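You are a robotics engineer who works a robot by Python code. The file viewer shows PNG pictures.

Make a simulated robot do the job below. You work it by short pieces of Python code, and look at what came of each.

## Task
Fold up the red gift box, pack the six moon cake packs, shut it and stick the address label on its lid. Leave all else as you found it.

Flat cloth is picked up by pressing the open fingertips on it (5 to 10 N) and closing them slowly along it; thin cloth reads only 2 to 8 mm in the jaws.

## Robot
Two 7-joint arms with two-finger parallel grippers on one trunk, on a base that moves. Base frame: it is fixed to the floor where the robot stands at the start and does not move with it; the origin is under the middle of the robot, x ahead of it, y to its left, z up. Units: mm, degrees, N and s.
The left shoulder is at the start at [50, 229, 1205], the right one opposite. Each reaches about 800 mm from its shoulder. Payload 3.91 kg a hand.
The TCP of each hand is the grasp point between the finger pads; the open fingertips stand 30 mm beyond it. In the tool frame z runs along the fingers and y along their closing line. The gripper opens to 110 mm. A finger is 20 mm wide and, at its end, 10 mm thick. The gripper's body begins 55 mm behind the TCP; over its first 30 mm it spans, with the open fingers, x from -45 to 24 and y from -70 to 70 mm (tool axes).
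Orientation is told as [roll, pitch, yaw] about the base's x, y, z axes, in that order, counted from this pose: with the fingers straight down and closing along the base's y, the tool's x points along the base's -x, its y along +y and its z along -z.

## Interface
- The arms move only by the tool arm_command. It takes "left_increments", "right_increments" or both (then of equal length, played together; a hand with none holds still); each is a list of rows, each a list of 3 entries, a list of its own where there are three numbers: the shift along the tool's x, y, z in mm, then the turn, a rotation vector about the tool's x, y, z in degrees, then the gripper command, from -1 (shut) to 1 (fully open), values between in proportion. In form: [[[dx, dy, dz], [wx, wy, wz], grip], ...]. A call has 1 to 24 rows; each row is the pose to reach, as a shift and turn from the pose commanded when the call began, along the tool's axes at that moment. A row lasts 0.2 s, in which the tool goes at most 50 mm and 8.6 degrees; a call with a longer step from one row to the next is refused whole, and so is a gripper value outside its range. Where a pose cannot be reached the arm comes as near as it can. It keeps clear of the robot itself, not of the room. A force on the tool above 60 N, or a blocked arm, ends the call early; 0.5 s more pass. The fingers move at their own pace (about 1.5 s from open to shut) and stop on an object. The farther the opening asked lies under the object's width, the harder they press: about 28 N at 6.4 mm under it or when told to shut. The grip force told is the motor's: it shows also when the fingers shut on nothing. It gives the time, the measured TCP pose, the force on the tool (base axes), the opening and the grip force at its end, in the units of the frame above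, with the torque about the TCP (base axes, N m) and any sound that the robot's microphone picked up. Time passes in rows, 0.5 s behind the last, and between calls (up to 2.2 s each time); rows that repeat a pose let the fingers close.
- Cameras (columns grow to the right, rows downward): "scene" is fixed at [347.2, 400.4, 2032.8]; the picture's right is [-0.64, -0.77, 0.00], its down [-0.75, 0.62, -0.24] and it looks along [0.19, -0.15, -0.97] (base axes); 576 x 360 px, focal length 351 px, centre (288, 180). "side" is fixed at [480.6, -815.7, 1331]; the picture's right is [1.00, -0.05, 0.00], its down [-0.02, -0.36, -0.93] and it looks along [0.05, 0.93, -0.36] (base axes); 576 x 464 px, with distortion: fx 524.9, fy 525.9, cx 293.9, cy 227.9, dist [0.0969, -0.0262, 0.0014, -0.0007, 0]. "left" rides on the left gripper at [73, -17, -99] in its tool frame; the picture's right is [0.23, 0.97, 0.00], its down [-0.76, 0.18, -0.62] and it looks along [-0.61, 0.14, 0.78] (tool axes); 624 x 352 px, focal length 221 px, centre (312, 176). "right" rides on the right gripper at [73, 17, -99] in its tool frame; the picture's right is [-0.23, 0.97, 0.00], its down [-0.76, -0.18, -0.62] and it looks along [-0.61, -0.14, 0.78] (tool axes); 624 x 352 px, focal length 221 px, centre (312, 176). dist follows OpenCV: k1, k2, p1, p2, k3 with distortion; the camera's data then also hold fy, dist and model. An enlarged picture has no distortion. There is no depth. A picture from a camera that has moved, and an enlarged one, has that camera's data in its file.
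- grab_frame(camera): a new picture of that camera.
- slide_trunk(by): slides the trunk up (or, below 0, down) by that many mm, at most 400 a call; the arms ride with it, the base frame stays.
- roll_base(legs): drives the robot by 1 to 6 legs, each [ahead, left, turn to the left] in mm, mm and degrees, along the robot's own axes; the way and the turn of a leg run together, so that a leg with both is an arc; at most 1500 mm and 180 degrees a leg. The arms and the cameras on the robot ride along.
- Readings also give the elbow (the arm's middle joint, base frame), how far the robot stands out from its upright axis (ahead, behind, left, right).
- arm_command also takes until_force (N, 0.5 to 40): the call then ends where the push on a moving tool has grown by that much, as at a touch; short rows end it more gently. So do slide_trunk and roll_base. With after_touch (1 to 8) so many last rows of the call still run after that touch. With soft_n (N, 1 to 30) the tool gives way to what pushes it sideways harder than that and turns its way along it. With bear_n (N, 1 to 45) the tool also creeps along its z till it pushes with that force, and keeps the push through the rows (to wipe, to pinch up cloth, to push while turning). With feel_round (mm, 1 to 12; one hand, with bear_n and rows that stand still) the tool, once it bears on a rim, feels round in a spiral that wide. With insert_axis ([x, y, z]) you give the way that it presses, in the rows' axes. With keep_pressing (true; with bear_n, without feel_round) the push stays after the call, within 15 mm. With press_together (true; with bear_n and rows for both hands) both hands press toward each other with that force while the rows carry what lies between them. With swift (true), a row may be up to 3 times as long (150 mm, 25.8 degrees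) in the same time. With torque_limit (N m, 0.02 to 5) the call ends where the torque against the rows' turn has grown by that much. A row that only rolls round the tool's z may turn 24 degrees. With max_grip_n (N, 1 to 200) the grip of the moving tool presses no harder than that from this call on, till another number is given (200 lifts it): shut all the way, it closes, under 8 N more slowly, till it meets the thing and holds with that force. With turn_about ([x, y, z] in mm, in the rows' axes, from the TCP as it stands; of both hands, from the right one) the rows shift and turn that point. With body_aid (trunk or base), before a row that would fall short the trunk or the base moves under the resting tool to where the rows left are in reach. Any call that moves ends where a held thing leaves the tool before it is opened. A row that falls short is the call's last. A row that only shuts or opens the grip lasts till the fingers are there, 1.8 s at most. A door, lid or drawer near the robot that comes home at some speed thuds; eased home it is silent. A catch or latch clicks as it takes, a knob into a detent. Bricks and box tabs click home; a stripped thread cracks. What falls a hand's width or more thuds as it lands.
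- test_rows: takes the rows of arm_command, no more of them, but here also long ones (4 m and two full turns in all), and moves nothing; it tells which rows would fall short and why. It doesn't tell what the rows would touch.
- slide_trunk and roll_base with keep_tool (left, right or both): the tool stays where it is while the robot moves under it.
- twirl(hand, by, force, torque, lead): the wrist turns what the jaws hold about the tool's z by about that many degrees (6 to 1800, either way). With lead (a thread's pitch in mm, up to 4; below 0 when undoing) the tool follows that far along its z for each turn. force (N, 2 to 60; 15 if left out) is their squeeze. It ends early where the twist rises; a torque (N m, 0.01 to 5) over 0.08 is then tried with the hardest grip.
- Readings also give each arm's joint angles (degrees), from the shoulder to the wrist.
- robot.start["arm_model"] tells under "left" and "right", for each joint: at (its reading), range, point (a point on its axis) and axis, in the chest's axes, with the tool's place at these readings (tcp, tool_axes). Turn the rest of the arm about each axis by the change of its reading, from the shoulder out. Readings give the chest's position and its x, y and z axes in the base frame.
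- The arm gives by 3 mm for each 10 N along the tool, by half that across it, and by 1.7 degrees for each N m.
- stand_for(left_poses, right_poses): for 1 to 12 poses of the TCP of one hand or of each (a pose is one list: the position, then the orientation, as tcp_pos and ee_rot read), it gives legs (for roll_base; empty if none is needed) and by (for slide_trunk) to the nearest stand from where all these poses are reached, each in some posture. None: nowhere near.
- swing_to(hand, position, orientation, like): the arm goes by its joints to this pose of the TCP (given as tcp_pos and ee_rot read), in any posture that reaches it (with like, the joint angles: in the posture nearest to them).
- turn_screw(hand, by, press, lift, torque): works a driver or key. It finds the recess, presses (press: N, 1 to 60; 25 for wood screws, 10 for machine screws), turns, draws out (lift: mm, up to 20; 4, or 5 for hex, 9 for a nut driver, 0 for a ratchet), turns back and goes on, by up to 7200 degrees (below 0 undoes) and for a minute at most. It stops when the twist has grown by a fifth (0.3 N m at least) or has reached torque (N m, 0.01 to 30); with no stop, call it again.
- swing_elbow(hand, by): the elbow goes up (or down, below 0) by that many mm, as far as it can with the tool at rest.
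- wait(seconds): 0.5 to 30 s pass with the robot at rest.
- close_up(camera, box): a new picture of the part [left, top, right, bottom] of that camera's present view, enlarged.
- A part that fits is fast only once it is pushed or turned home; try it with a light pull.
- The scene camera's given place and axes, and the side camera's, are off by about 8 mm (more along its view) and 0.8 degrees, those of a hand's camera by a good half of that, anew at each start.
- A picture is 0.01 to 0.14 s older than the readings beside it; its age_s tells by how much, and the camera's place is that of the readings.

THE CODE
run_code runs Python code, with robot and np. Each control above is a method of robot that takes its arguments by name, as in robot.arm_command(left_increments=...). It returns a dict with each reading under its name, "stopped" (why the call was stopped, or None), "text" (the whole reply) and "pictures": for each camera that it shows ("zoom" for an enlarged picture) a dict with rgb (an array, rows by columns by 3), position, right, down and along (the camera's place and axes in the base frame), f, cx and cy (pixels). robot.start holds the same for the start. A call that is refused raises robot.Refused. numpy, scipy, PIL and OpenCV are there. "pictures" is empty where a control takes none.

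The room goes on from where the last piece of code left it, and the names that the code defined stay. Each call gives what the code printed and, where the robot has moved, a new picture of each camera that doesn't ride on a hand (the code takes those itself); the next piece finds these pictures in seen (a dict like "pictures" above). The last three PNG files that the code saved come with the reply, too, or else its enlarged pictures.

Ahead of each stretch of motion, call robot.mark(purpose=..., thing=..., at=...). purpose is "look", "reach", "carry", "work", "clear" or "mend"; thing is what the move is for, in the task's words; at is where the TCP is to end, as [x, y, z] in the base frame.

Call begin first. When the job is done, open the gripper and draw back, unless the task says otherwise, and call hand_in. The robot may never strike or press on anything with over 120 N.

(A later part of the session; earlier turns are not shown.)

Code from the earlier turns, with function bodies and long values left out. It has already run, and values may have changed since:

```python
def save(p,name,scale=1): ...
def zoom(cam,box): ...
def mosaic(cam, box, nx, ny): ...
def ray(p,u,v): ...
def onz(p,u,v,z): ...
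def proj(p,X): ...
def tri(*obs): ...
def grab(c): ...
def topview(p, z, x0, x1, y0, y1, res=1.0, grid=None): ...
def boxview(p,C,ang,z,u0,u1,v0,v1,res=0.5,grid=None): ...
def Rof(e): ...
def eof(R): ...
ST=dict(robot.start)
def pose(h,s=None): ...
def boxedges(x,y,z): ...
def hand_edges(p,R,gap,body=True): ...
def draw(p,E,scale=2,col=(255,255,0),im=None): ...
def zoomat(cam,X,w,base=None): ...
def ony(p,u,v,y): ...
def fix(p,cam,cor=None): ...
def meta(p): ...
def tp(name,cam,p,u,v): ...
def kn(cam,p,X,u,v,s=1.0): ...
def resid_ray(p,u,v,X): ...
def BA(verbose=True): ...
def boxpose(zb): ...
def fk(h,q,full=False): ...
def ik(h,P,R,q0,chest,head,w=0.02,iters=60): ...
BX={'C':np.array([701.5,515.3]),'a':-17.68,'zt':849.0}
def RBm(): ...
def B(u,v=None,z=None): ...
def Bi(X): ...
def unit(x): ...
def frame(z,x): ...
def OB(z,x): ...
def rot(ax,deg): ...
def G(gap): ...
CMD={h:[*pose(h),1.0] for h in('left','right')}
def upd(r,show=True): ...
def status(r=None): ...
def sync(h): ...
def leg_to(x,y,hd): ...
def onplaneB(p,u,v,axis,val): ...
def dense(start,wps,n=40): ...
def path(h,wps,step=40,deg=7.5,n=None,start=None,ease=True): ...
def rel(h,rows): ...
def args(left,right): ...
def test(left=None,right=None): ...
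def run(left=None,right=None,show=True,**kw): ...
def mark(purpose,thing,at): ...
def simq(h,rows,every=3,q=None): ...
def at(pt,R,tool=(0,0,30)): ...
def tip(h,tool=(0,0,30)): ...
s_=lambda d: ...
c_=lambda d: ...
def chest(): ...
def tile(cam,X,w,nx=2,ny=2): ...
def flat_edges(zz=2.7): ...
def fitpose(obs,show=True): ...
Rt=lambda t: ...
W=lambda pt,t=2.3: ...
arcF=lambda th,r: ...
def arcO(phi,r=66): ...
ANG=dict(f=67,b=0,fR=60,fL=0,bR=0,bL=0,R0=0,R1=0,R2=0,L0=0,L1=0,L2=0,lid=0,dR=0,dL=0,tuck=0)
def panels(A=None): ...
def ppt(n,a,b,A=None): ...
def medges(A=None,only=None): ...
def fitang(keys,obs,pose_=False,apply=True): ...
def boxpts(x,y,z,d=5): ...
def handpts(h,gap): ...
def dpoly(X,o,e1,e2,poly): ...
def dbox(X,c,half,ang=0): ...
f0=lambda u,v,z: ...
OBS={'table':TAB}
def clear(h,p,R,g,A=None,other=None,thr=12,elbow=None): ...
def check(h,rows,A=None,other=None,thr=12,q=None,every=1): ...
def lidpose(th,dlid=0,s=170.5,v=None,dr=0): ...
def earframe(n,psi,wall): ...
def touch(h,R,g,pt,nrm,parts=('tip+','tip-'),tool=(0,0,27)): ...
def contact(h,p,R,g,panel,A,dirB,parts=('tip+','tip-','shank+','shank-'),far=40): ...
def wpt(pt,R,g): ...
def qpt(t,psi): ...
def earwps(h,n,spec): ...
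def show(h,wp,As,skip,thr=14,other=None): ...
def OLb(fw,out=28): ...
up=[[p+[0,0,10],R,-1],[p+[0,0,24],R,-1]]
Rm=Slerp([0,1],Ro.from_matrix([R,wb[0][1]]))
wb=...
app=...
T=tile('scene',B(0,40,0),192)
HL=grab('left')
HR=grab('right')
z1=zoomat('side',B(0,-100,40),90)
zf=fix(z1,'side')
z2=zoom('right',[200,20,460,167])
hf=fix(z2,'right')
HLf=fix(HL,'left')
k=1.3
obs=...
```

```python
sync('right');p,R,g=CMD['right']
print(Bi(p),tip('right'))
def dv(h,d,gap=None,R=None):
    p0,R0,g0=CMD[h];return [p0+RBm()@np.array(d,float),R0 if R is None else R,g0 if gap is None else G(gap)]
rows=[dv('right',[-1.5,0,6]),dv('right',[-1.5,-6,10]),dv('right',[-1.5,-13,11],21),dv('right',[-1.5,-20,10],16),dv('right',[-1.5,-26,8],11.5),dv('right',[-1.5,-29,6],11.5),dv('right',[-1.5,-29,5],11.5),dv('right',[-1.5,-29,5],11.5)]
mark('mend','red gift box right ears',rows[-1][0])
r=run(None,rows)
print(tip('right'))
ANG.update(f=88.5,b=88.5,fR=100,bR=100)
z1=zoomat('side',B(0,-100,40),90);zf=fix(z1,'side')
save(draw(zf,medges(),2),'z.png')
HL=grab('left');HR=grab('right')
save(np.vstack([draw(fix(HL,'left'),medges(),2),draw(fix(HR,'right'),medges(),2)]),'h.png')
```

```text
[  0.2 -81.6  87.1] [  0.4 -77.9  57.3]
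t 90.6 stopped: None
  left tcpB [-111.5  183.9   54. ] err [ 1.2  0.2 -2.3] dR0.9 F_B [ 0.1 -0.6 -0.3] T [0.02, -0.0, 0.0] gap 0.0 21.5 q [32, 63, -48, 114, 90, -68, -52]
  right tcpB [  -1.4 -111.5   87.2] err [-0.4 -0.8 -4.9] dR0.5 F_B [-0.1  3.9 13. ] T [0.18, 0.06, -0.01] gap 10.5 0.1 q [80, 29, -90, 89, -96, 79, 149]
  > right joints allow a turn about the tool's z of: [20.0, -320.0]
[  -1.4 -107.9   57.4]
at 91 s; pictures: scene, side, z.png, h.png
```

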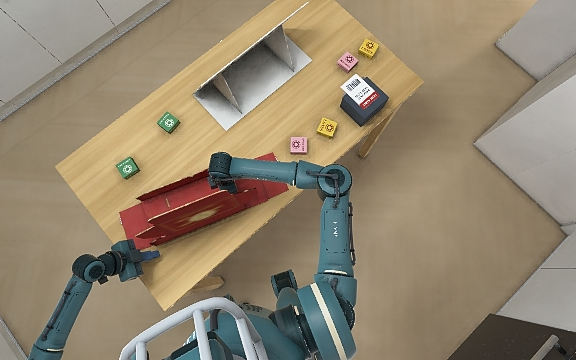

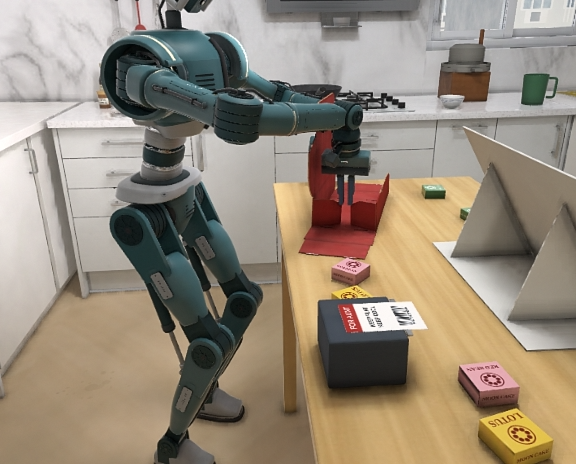

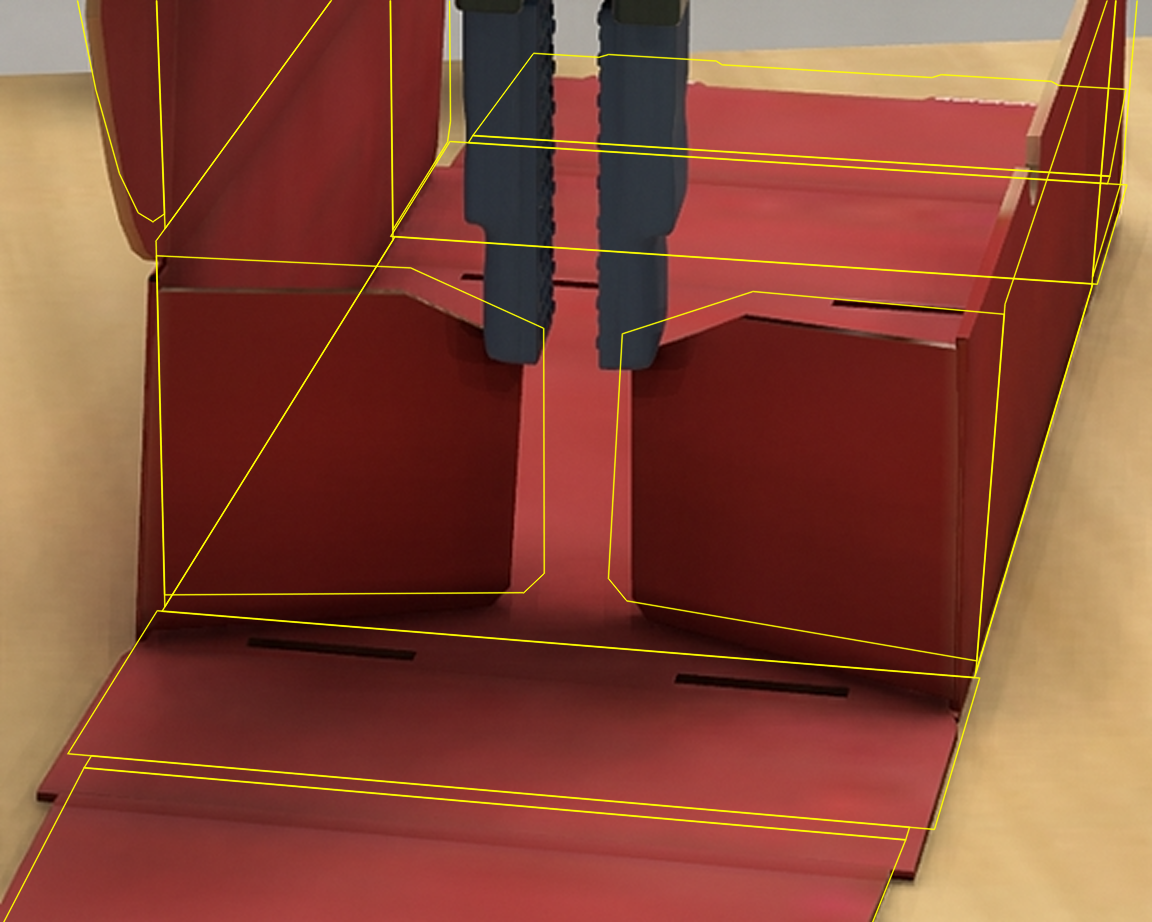

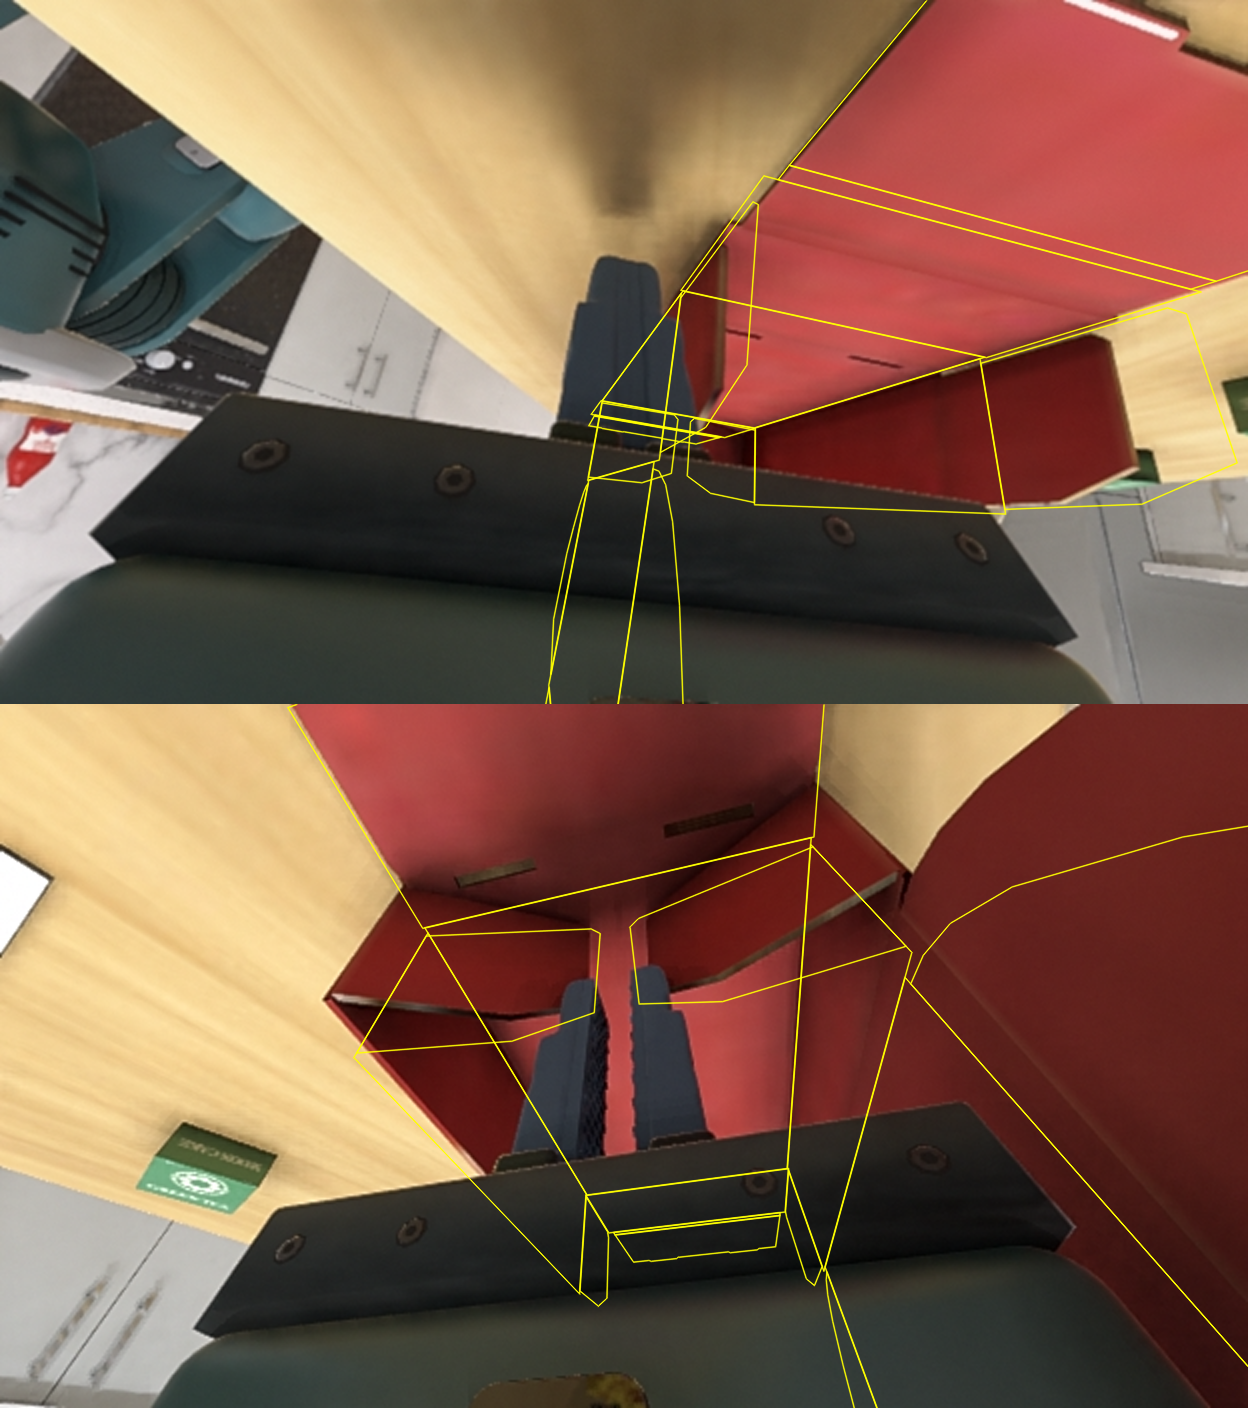

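```python
HLf=fix(HL,'left');HRf=fix(HR,'right')
T=tile('scene',B(0,40,0),192)
BX['C']=BX['C']+(RBm()@[0,-22,0])[:2];ANG.update(f=93,b=93,fR=118,bR=118)
obs=[(zf,331/2,648/2,'base',-42,-117),(zf,762/2,685/2,'base',42,-117),(zf,38/2,796/2,'R0',-80.5,76.5),(zf,915/2,876/2,'R0',80.5,76.5),
(zf,154/2,278/2,'b',-121,75.5),(zf,963/2,339/2,'f',-121,74.5),(zf,404/2,294/2,'bR',49,69.5),(zf,747/2,317/2,'fR',49,69.5),
(HRf,709/2,(821-704)/2,'base',-42,-117),(HRf,496/2,(873-704)/2,'base',42,-117),(HRf,327/2,(998-704)/2,'f',-121,74.5),(HRf,719/2,(979-704)/2,'bR',49,69.5),
(HLf,876/2,362/2,'base',42,117),(HLf,1136/2,466/2,'fL',74.5,57)]
fitang(['f','b','fR','bR'],obs,pose_=True)
save(draw(T,medges(),1.3),'t.png')
save(np.vstack([draw(HLf,medges(),2),draw(HRf,medges(),2)]),'h.png')
print(tip('left'),tip('right'))
```

```text
{'f': 92.6, 'b': 93.0, 'fR': 119.4, 'bR': 118.6} pose [-0.3  0.7 -0.2] res [0.9 0.9 0.4 0.2 0.8 0.7 0.6 0.1 0.3 0.8 1.1 0.8 1.6 0.3]
[-111.9  188.8   28.7] [ -0.6 -86.5  57.4]
at 91 s; pictures: t.png, h.png
```

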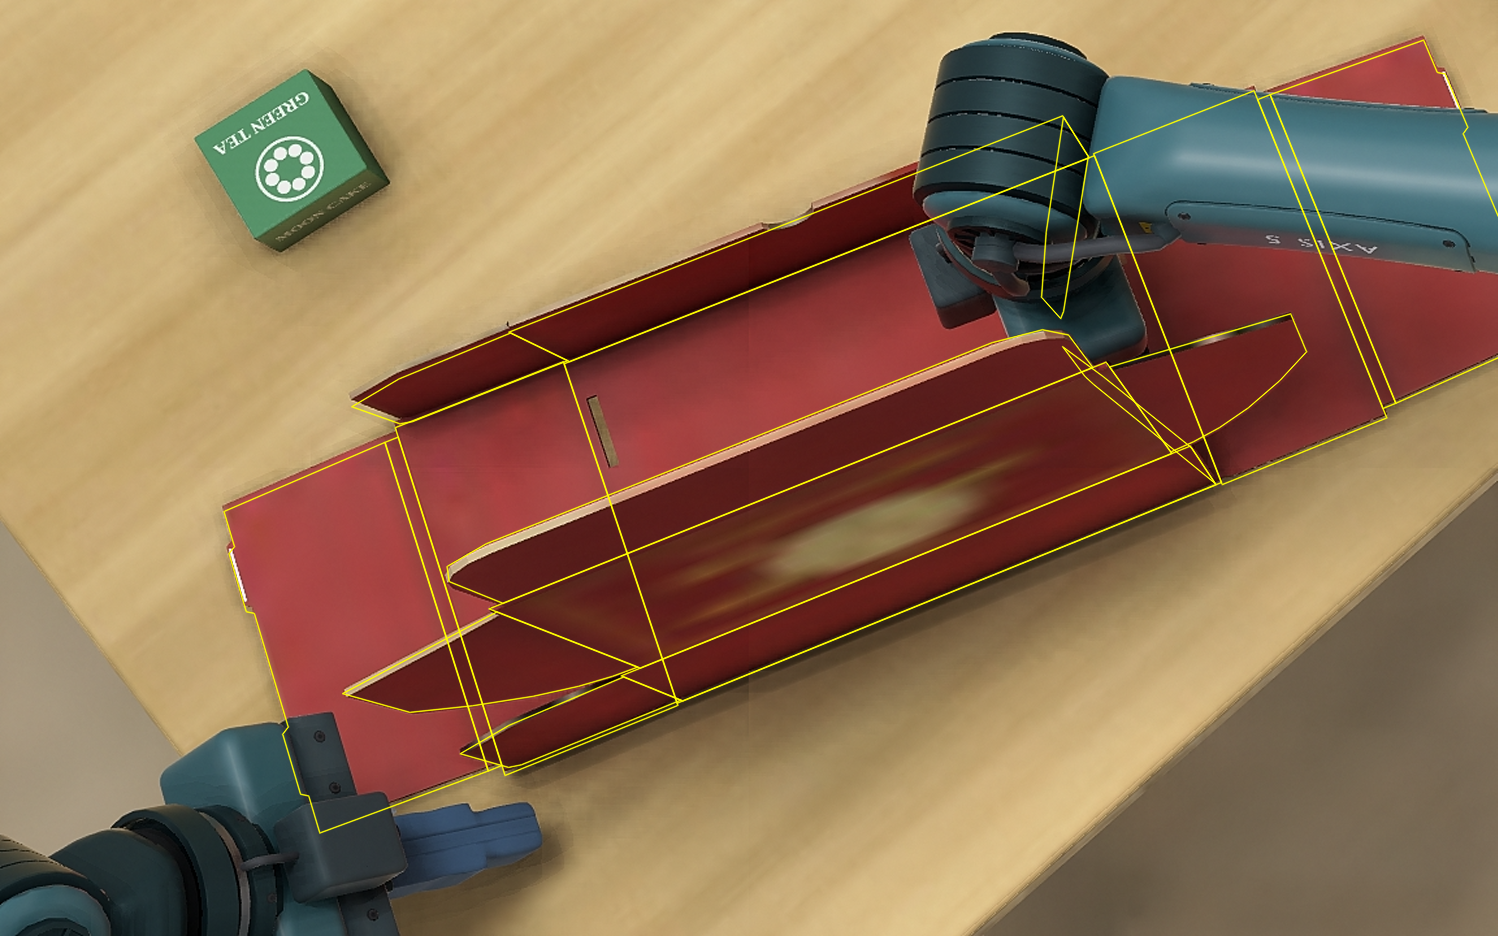

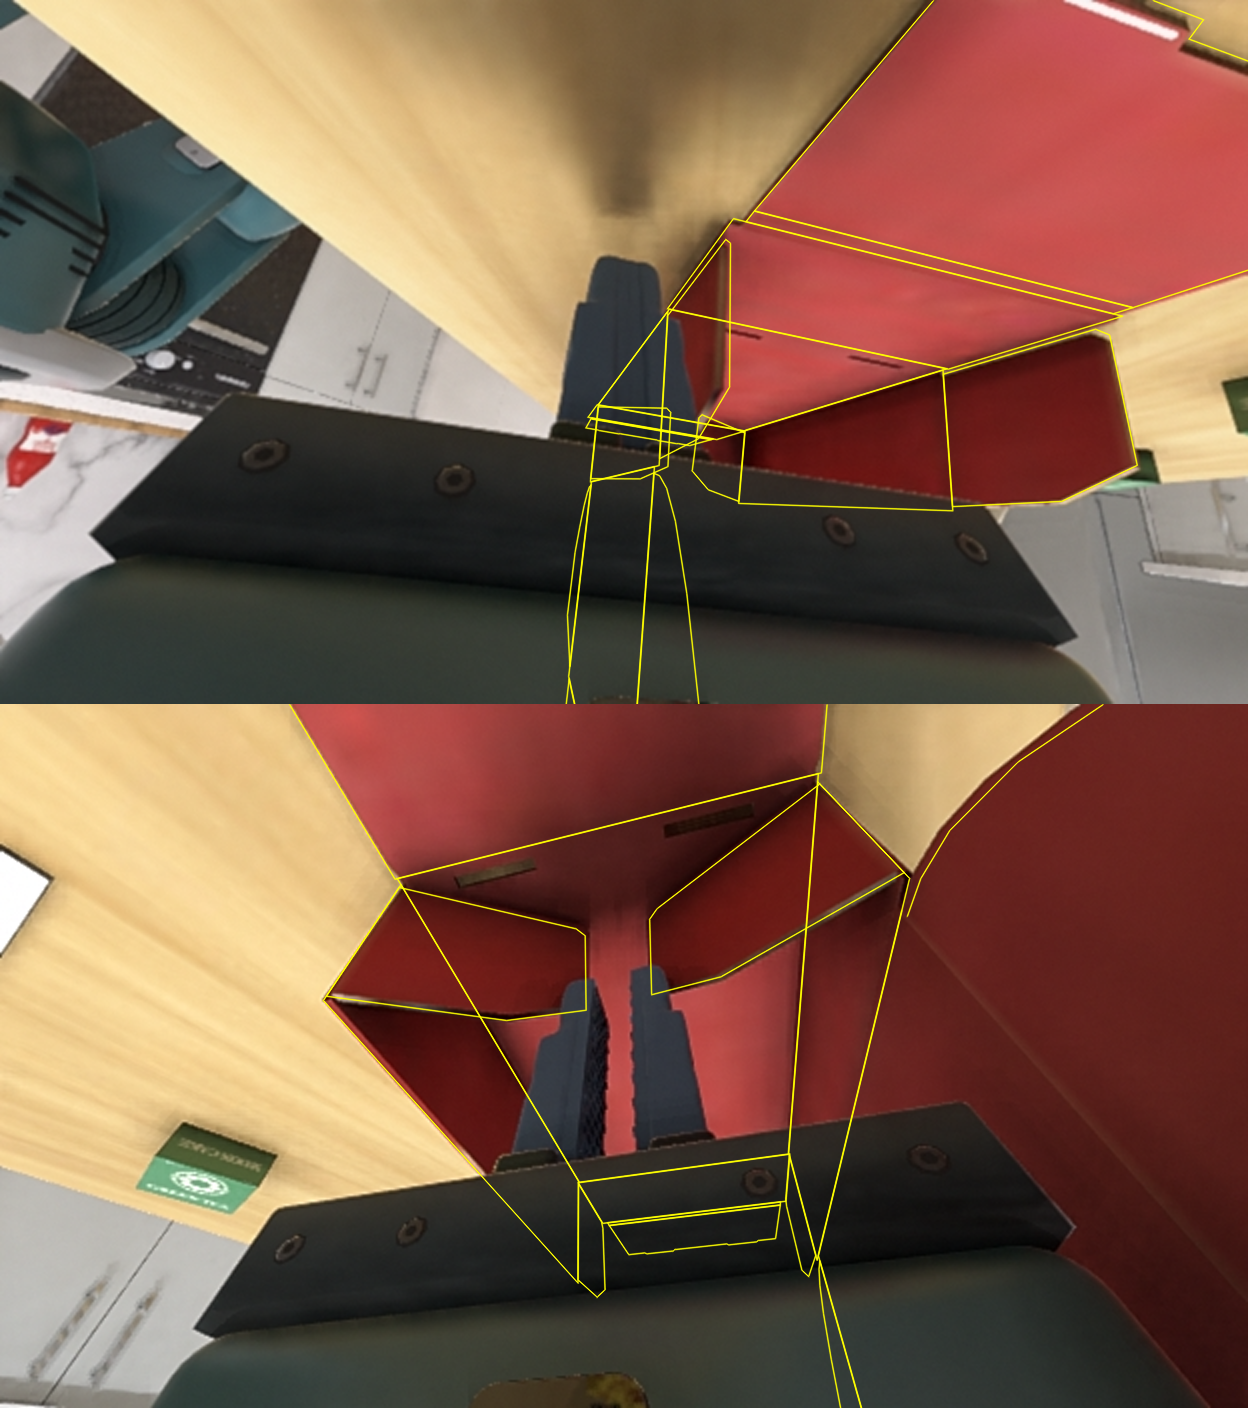

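```python
wb,Ab=earwps('left','bL',[(p_,s,hh,OLb(fw,o_)) for p_,s,hh,fw,o_ in((-8,52,28,0,35),(5,52,28,2,35),(25,53,29,8,35),(45,54,32,14,34),(65,55,36,20,32),(85,56,41,24,30),(105,56,45,27,29),(125,56,46,30,29),(143,56,46,33,29),(158,56,46,34,29),(168,56,46,35,29))])
show('left',wb,Ab,['bL'],other=CMD['right'],thr=14)
rowsL=path('left',wb,step=15)
rowsR=[dv('right',[0,1.5,-2])]*len(rowsL)
print(len(rowsL))
mark('work','red gift box left back ear',rowsL[-1][0])
r=run(rowsL,rowsR)
ANG['bL']=168
HL=grab('left');HR=grab('right')
save(np.vstack([draw(fix(HL,'left'),medges(),2),draw(fix(HR,'right'),medges(),2)]),'h.png')
z1=zoomat('side',B(0,0,50),130);zf=fix(z1,'side')
save(draw(zf,medges(),2),'z.png')
```

```text
{'bL': -8} [-104.  165.   30.] q [33, 59, -48, 113, 89, -67, -51]  [(13.6, 'body', 'dL')]
{'bL': 5} [-90. 174.  26.] q [35, 57, -49, 107, 91, -70, -54]  []
{'bL': 25} [-70. 177.  24.] q [40, 51, -50, 97, 95, -79, -55]  []
{'bL': 45} [-52. 168.  28.] q [46, 44, -52, 87, 96, -87, -53]  []
{'bL': 65} [-39. 154.  33.] q [52, 37, -55, 78, 97, -94, -51]  []
{'bL': 85} [-27. 137.  36.] q [56, 31, -57, 70, 96, -98, -50]  []
{'bL': 105} [-19. 118.  36.] q [59, 25, -59, 63, 96, -101, -49]  [(6.6, 'body', 'fL'), (12.5, 'body', 'f')]
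{'bL': 125} [-25.  99.  36.] q [59, 22, -60, 60, 96, -102, -47]  [(5.3, 'body', 'f'), (6.6, 'body', 'fL')]
{'bL': 143} [-36.  85.  37.] q [59, 20, -61, 60, 97, -104, -45]  [(9.4, 'body', 'f'), (10.9, 'body', 'fL')]
{'bL': 158} [-48.  74.  38.] q [58, 20, -61, 63, 98, -104, -42]  []
{'bL': 168} [-56.  65.  41.] q [58, 20, -61, 64, 99, -104, -40]  [(10.0, 'tip-', 'b'), (10.7, 'fore', 'dL')]
16
t 94.9 stopped: None
  left tcpB [-38.6  79.4  55.5] err [ 0.6  2.4 -6.6] dR0.8 F_B [-0.2 -0.3 -0.6] T [-0.02, 0.02, 0.0] gap 0.0 21.9 q [57, 19, -60, 63, 97, -104, -40]
  right tcpB [ -2.8 -93.9  80.8] err [-4.  -5.1 -9.3] dR1.0 F_B [-0.4 -0.5 -0.8] T [-0.0, -0.03, -0.02] gap 11.7 0.0 q [79, 29, -91, 90, -96, 79, 150]
  > left joints allow a turn about the tool's z of: [130.0, -210.0]
  > right joints allow a turn about the tool's z of: [20.0, -320.0]
at 95 s; pictures: scene, side, h.png, z.png
```

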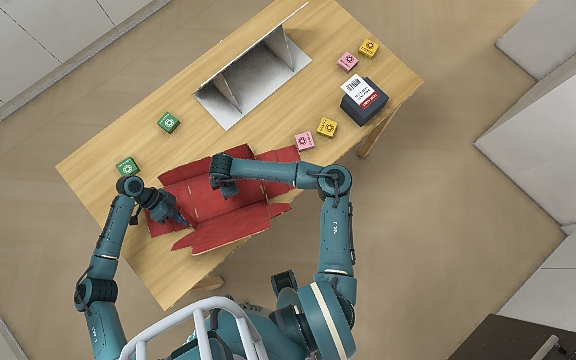

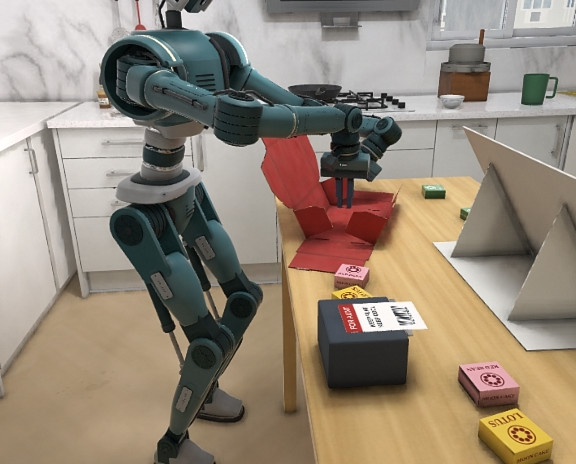

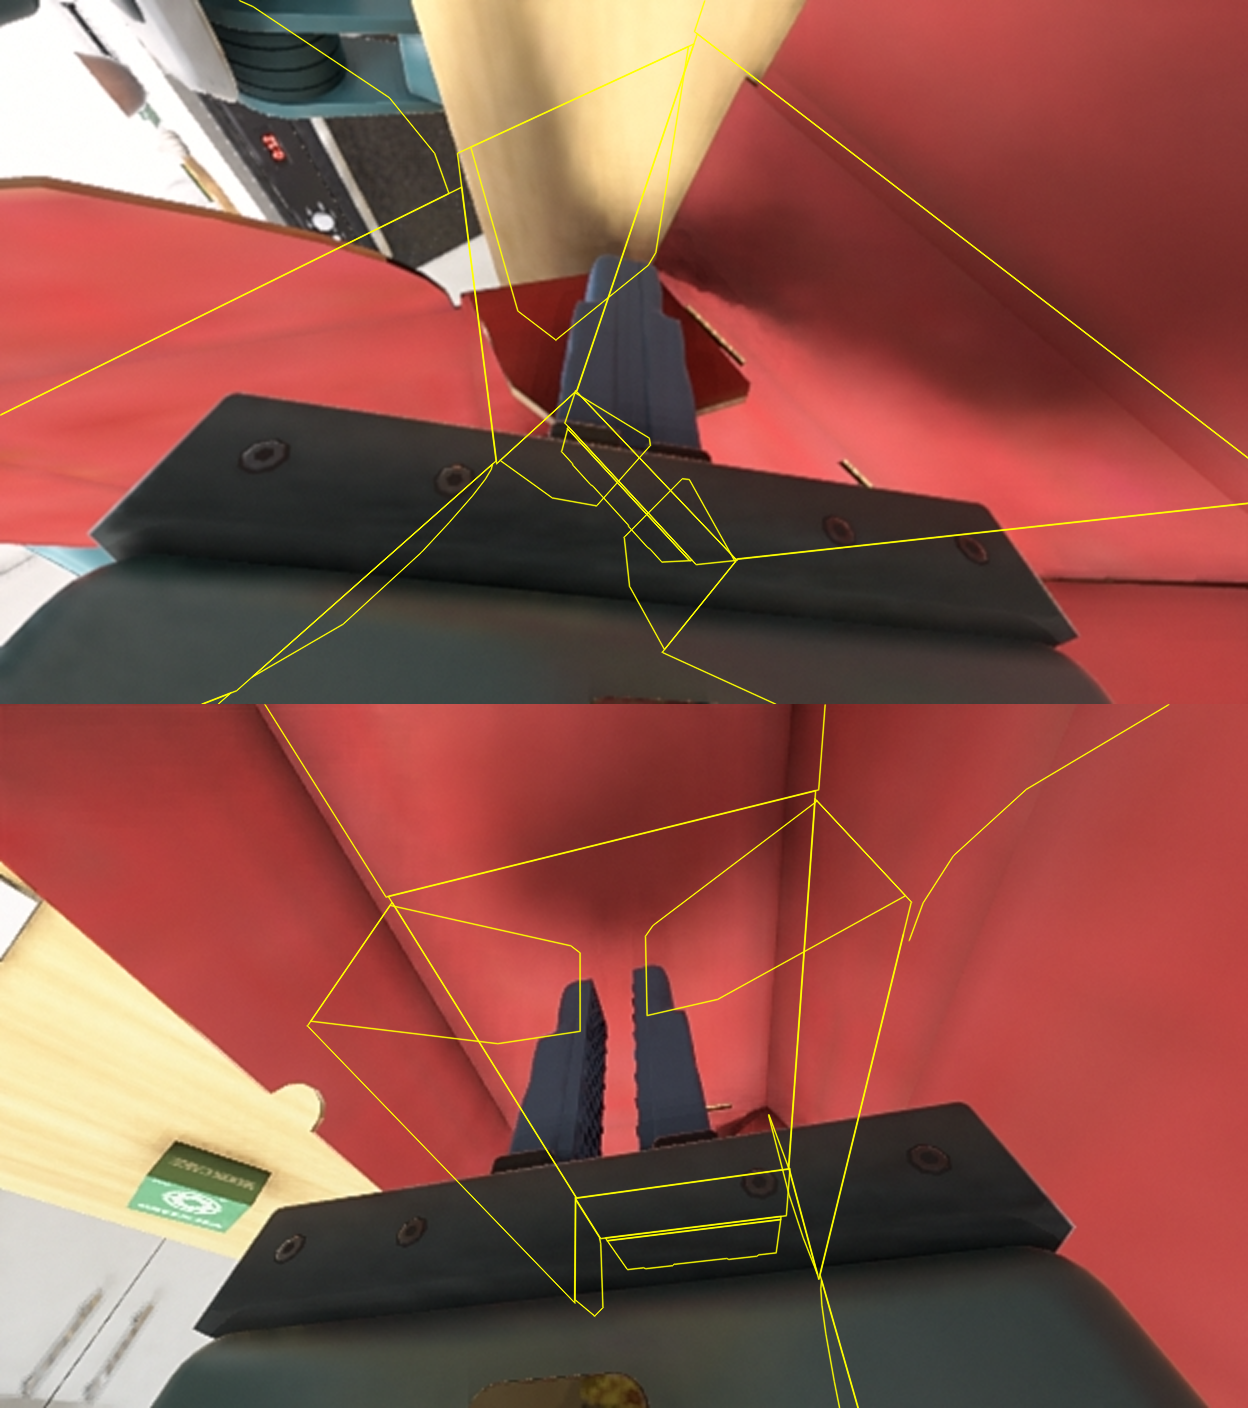

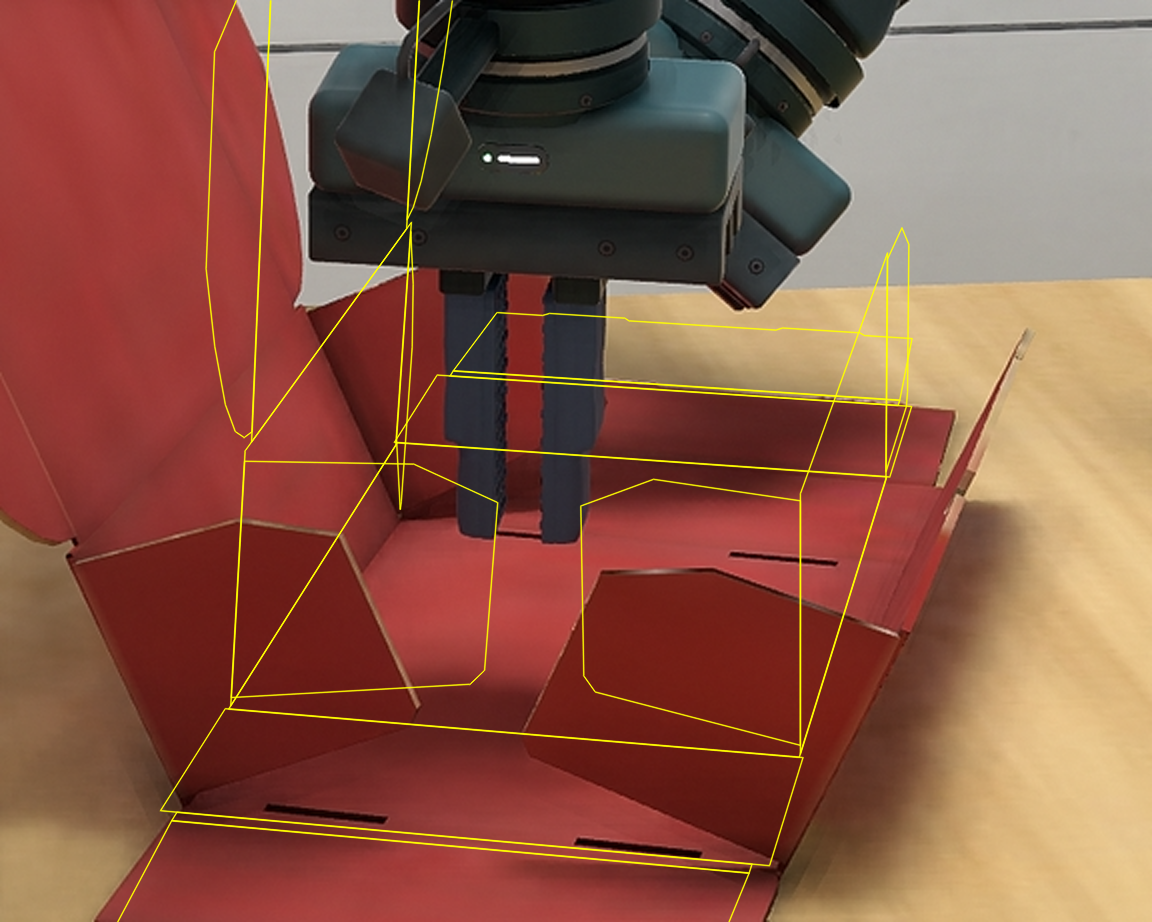

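```python
sync('left');sync('right')
T=tile('scene',B(0,-60,0),224)
save(T,'t.png',1.3)
z1=zoomat('side',B(0,-100,50),170);zf=fix(z1,'side')
save(zf,'z.png',2)
```

```text
at 95 s; pictures: t.png, z.png
```

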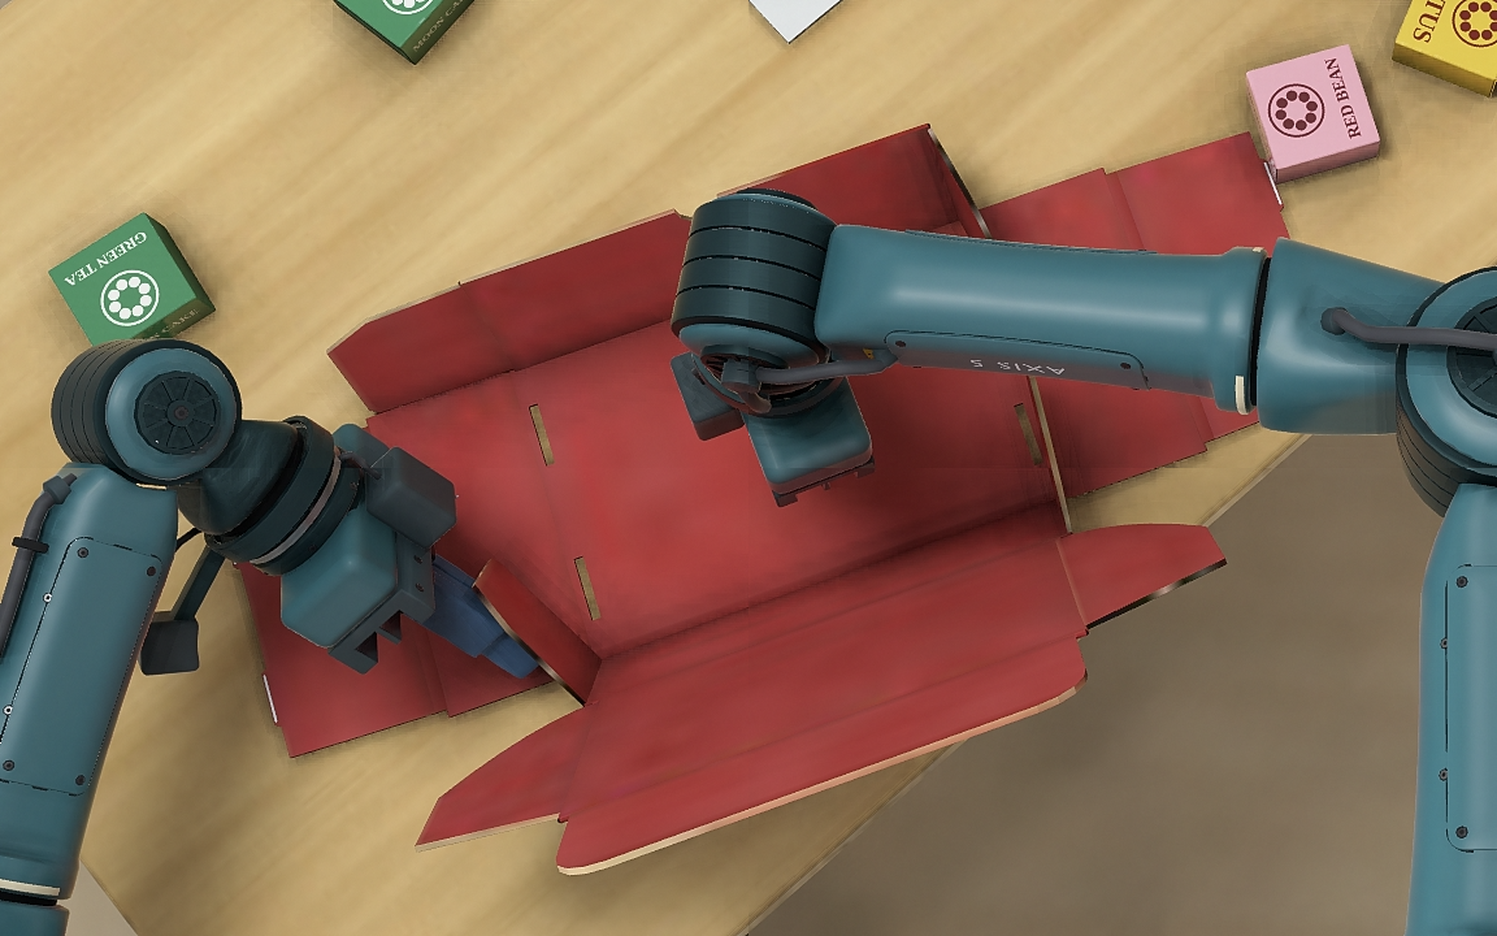

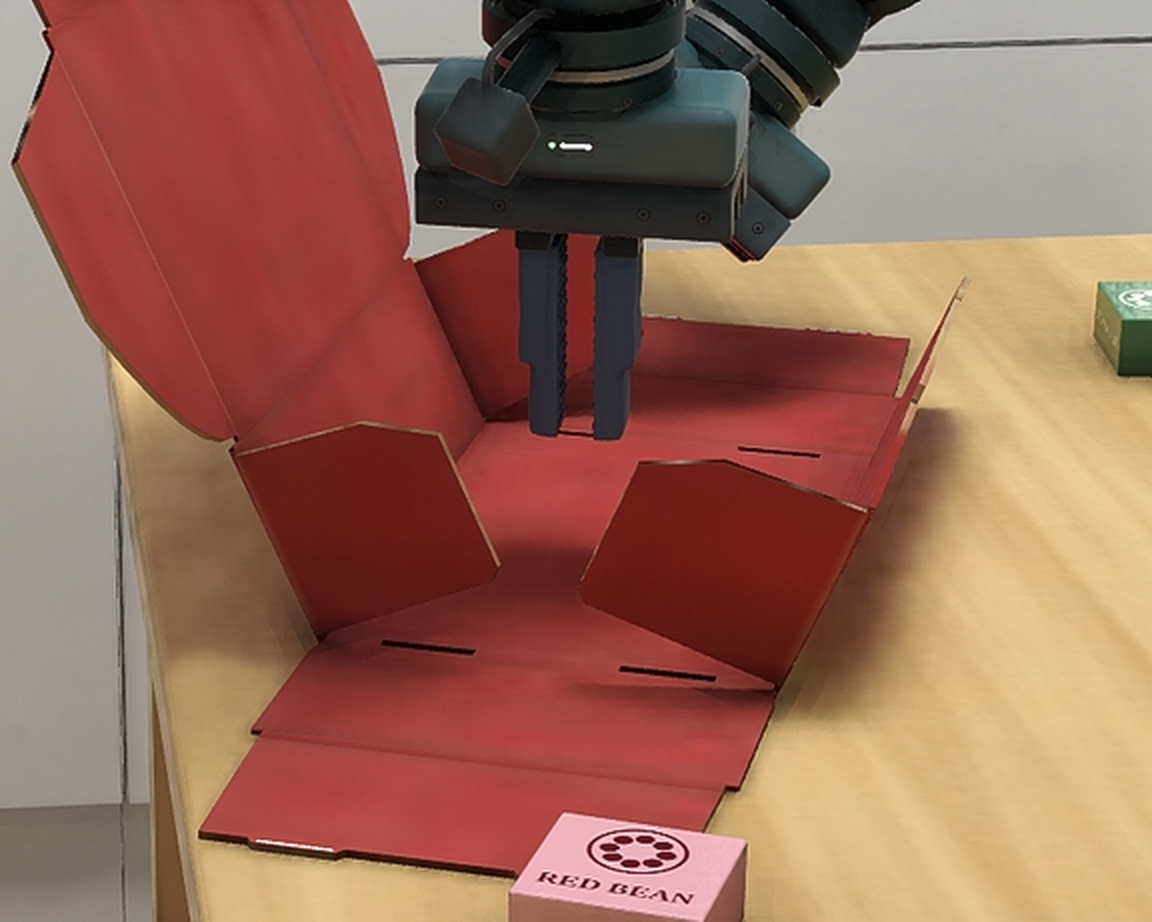

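```python
k=1.3;HLf=fix(HL,'left')
BX['C']=BX['C']+(RBm()@[0,-90,0])[:2];ANG.update(f=68,b=65,fR=85,bR=88,bL=65)
obs=[(zf,429/2,648/2,'base',-42,-117),(zf,668/2,674/2,'base',42,-117),(zf,779/2,452/2,'base',42,117),(zf,252/2,731/2,'R0',-80.5,76.5),(zf,739/2,788/2,'R0',80.5,76.5),(zf,199/2,834/2,'R2',-73.5,73),(zf,909/2,340/2,'L2',73.5,73),
(zf,232/2,448/2,'b',-121,75.5),(zf,871/2,511/2,'f',-121,74.5),(zf,361/2,423/2,'bR',49,69.5),(zf,441/2,434/2,'bR',74.5,57),(zf,723/2,461/2,'fR',49,69.5),(zf,639/2,463/2,'fR',74.5,57),(zf,46/2,33/2,'lid',-113,155),
(T,541/k,435/k,'base',42,117),(T,587/k,588/k,'base',-42,117),(T,1028/k,434/k,'base',-42,-117),(T,291/k,757/k,'L2',-73.5,73),(T,1249/k,132/k,'R2',73.5,73),(T,328/k,353/k,'fL',74.5,57),(T,475/k,583/k,'bL',74.5,57),(T,1070/k,527/k,'bR',0,72.5),(T,1226/k,560/k,'dR',66,125),(T,416/k,848/k,'dL',66,125),
(HLf,748/2,385/2,'bL',70.5,2.5),(HLf,716/2,334/2,'base',-42,117)]
fitang(['f','b','fR','bR','bL','lid'],obs,pose_=True)
c=onz(T,1313/k,105/k,876);OBS['p1']=(np.array([c[0],c[1],863]),np.array([29,29,13]),-22);print(c,Bi(c))
print(BX,'chest',Bi(ST['chest position']),tip('left'),tip('right'))
save(draw(T,medges(),1.3),'t.png')
```

```text
{'f': 68.6, 'b': 65.8, 'fR': 83.0, 'bR': 84.6, 'bL': 67.1, 'lid': -1.3} pose [13.6  6.  -2.7] res [1.  1.4 1.8 0.5 1.  0.7 2.8 0.7 1.5 0.8 1.1 1.3 0.2 1.6 1.6 1.6 1.4 1.7 0.8 2.4 1.1 3.2 0.5 1.1 2.9 1.3]
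[641.6  87.1 876. ] [  68.7 -311.7   26. ]
{'C': array([686.5, 403.1]), 'a': np.float64(-20.5185671672874), 'zt': 850.0} chest [-504.5   56.   355.2] [-73.8 144.5  34.1] [-13.5 -11.1  51. ]
at 95 s; pictures: t.png
```

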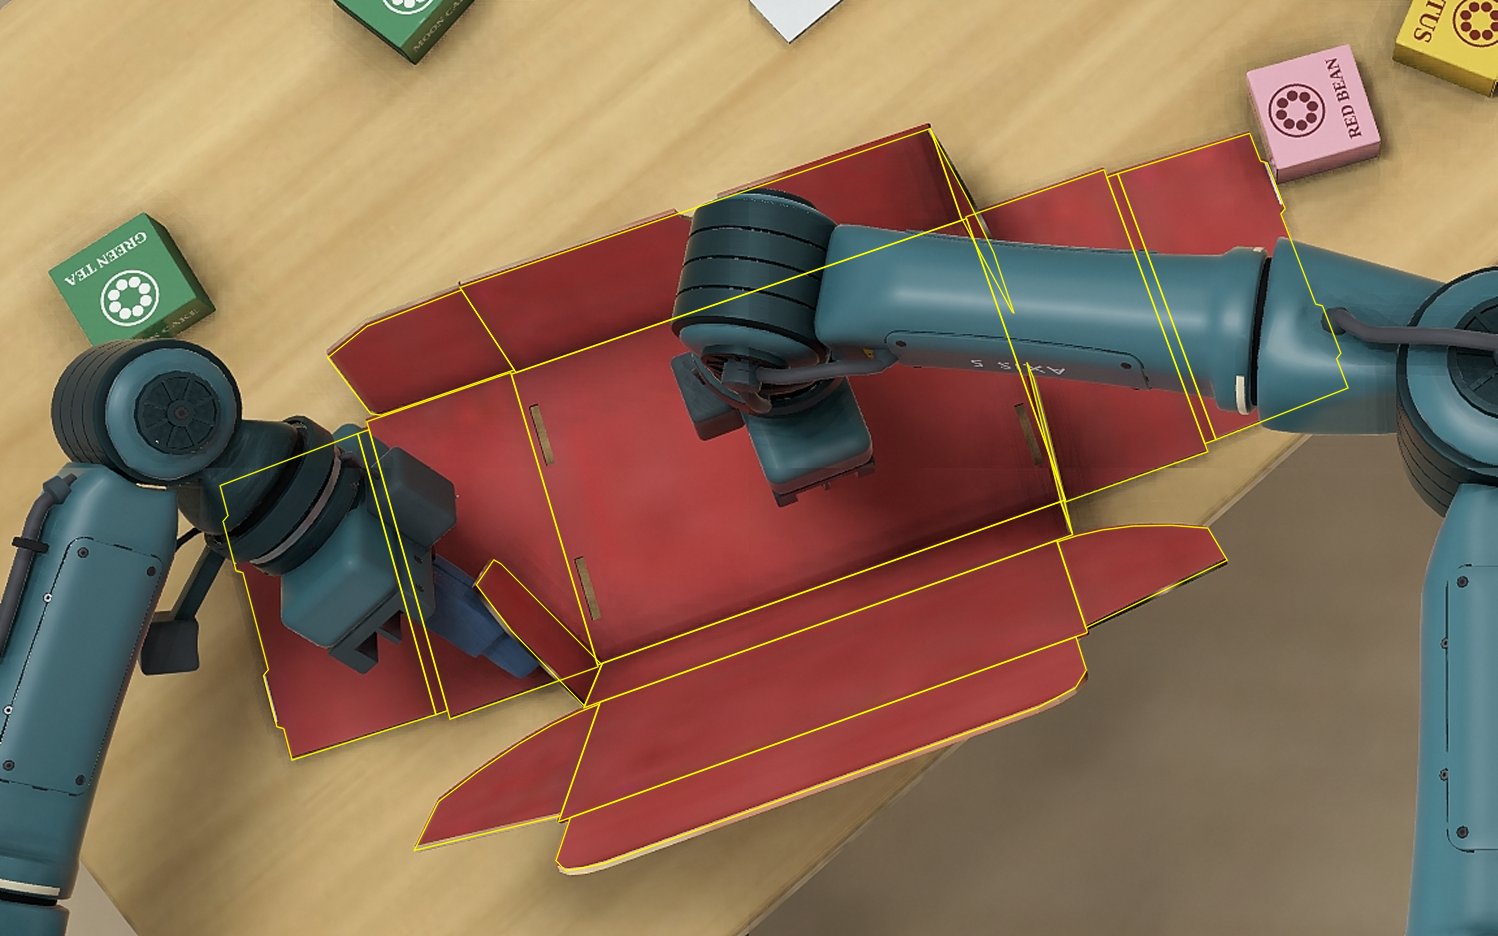

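```python
import inspect, time
ps=tile('scene',B([-60,0,30]),230); pd=tile('side',B([-40,0,40]),330)
E=medges(None)
print(ps['rgb'].shape,pd['rgb'].shape)
save(draw(ps,E,1),'a.png') if False else None
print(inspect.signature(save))
```

```text
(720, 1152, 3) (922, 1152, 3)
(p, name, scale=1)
at 95 s; pictures: 270_zoom.png, 271_zoom.png, 272_zoom.png
```

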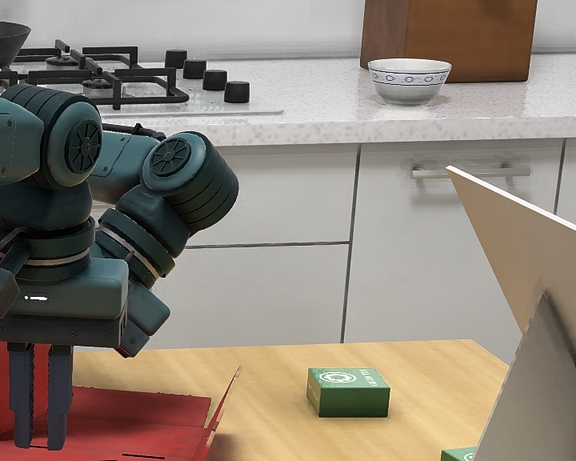

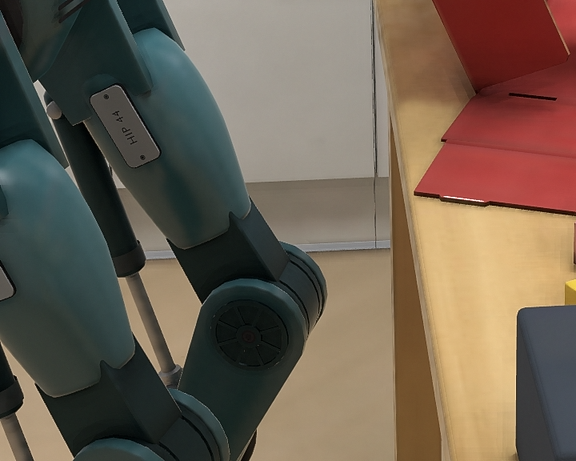

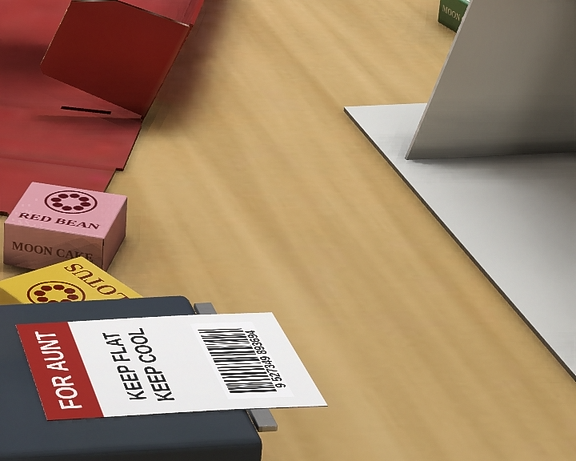

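```python
save(draw(ps,E,1),'a.png'); save(draw(pd,E,1),'b.png'); save(pd,'c.png')
status()
```

```text
t 94.9 stopped: None
  left tcpB [-57.1 157.1  55.5] err [0. 0. 0.] dR0.0 F_B [-0.2 -0.3 -0.6] T [-0.02, 0.02, 0.0] gap 0.0 21.9 q [57, 19, -60, 63, 97, -104, -40]
  right tcpB [-13.3 -14.4  80.8] err [0. 0. 0.] dR0.0 F_B [-0.3 -0.5 -0.8] T [0.0, -0.03, -0.02] gap 11.7 0.0 q [79, 29, -91, 90, -96, 79, 150]
  > left joints allow a turn about the tool's z of: [130.0, -210.0]
  > right joints allow a turn about the tool's z of: [20.0, -320.0]
at 95 s; pictures: a.png, b.png, c.png
```

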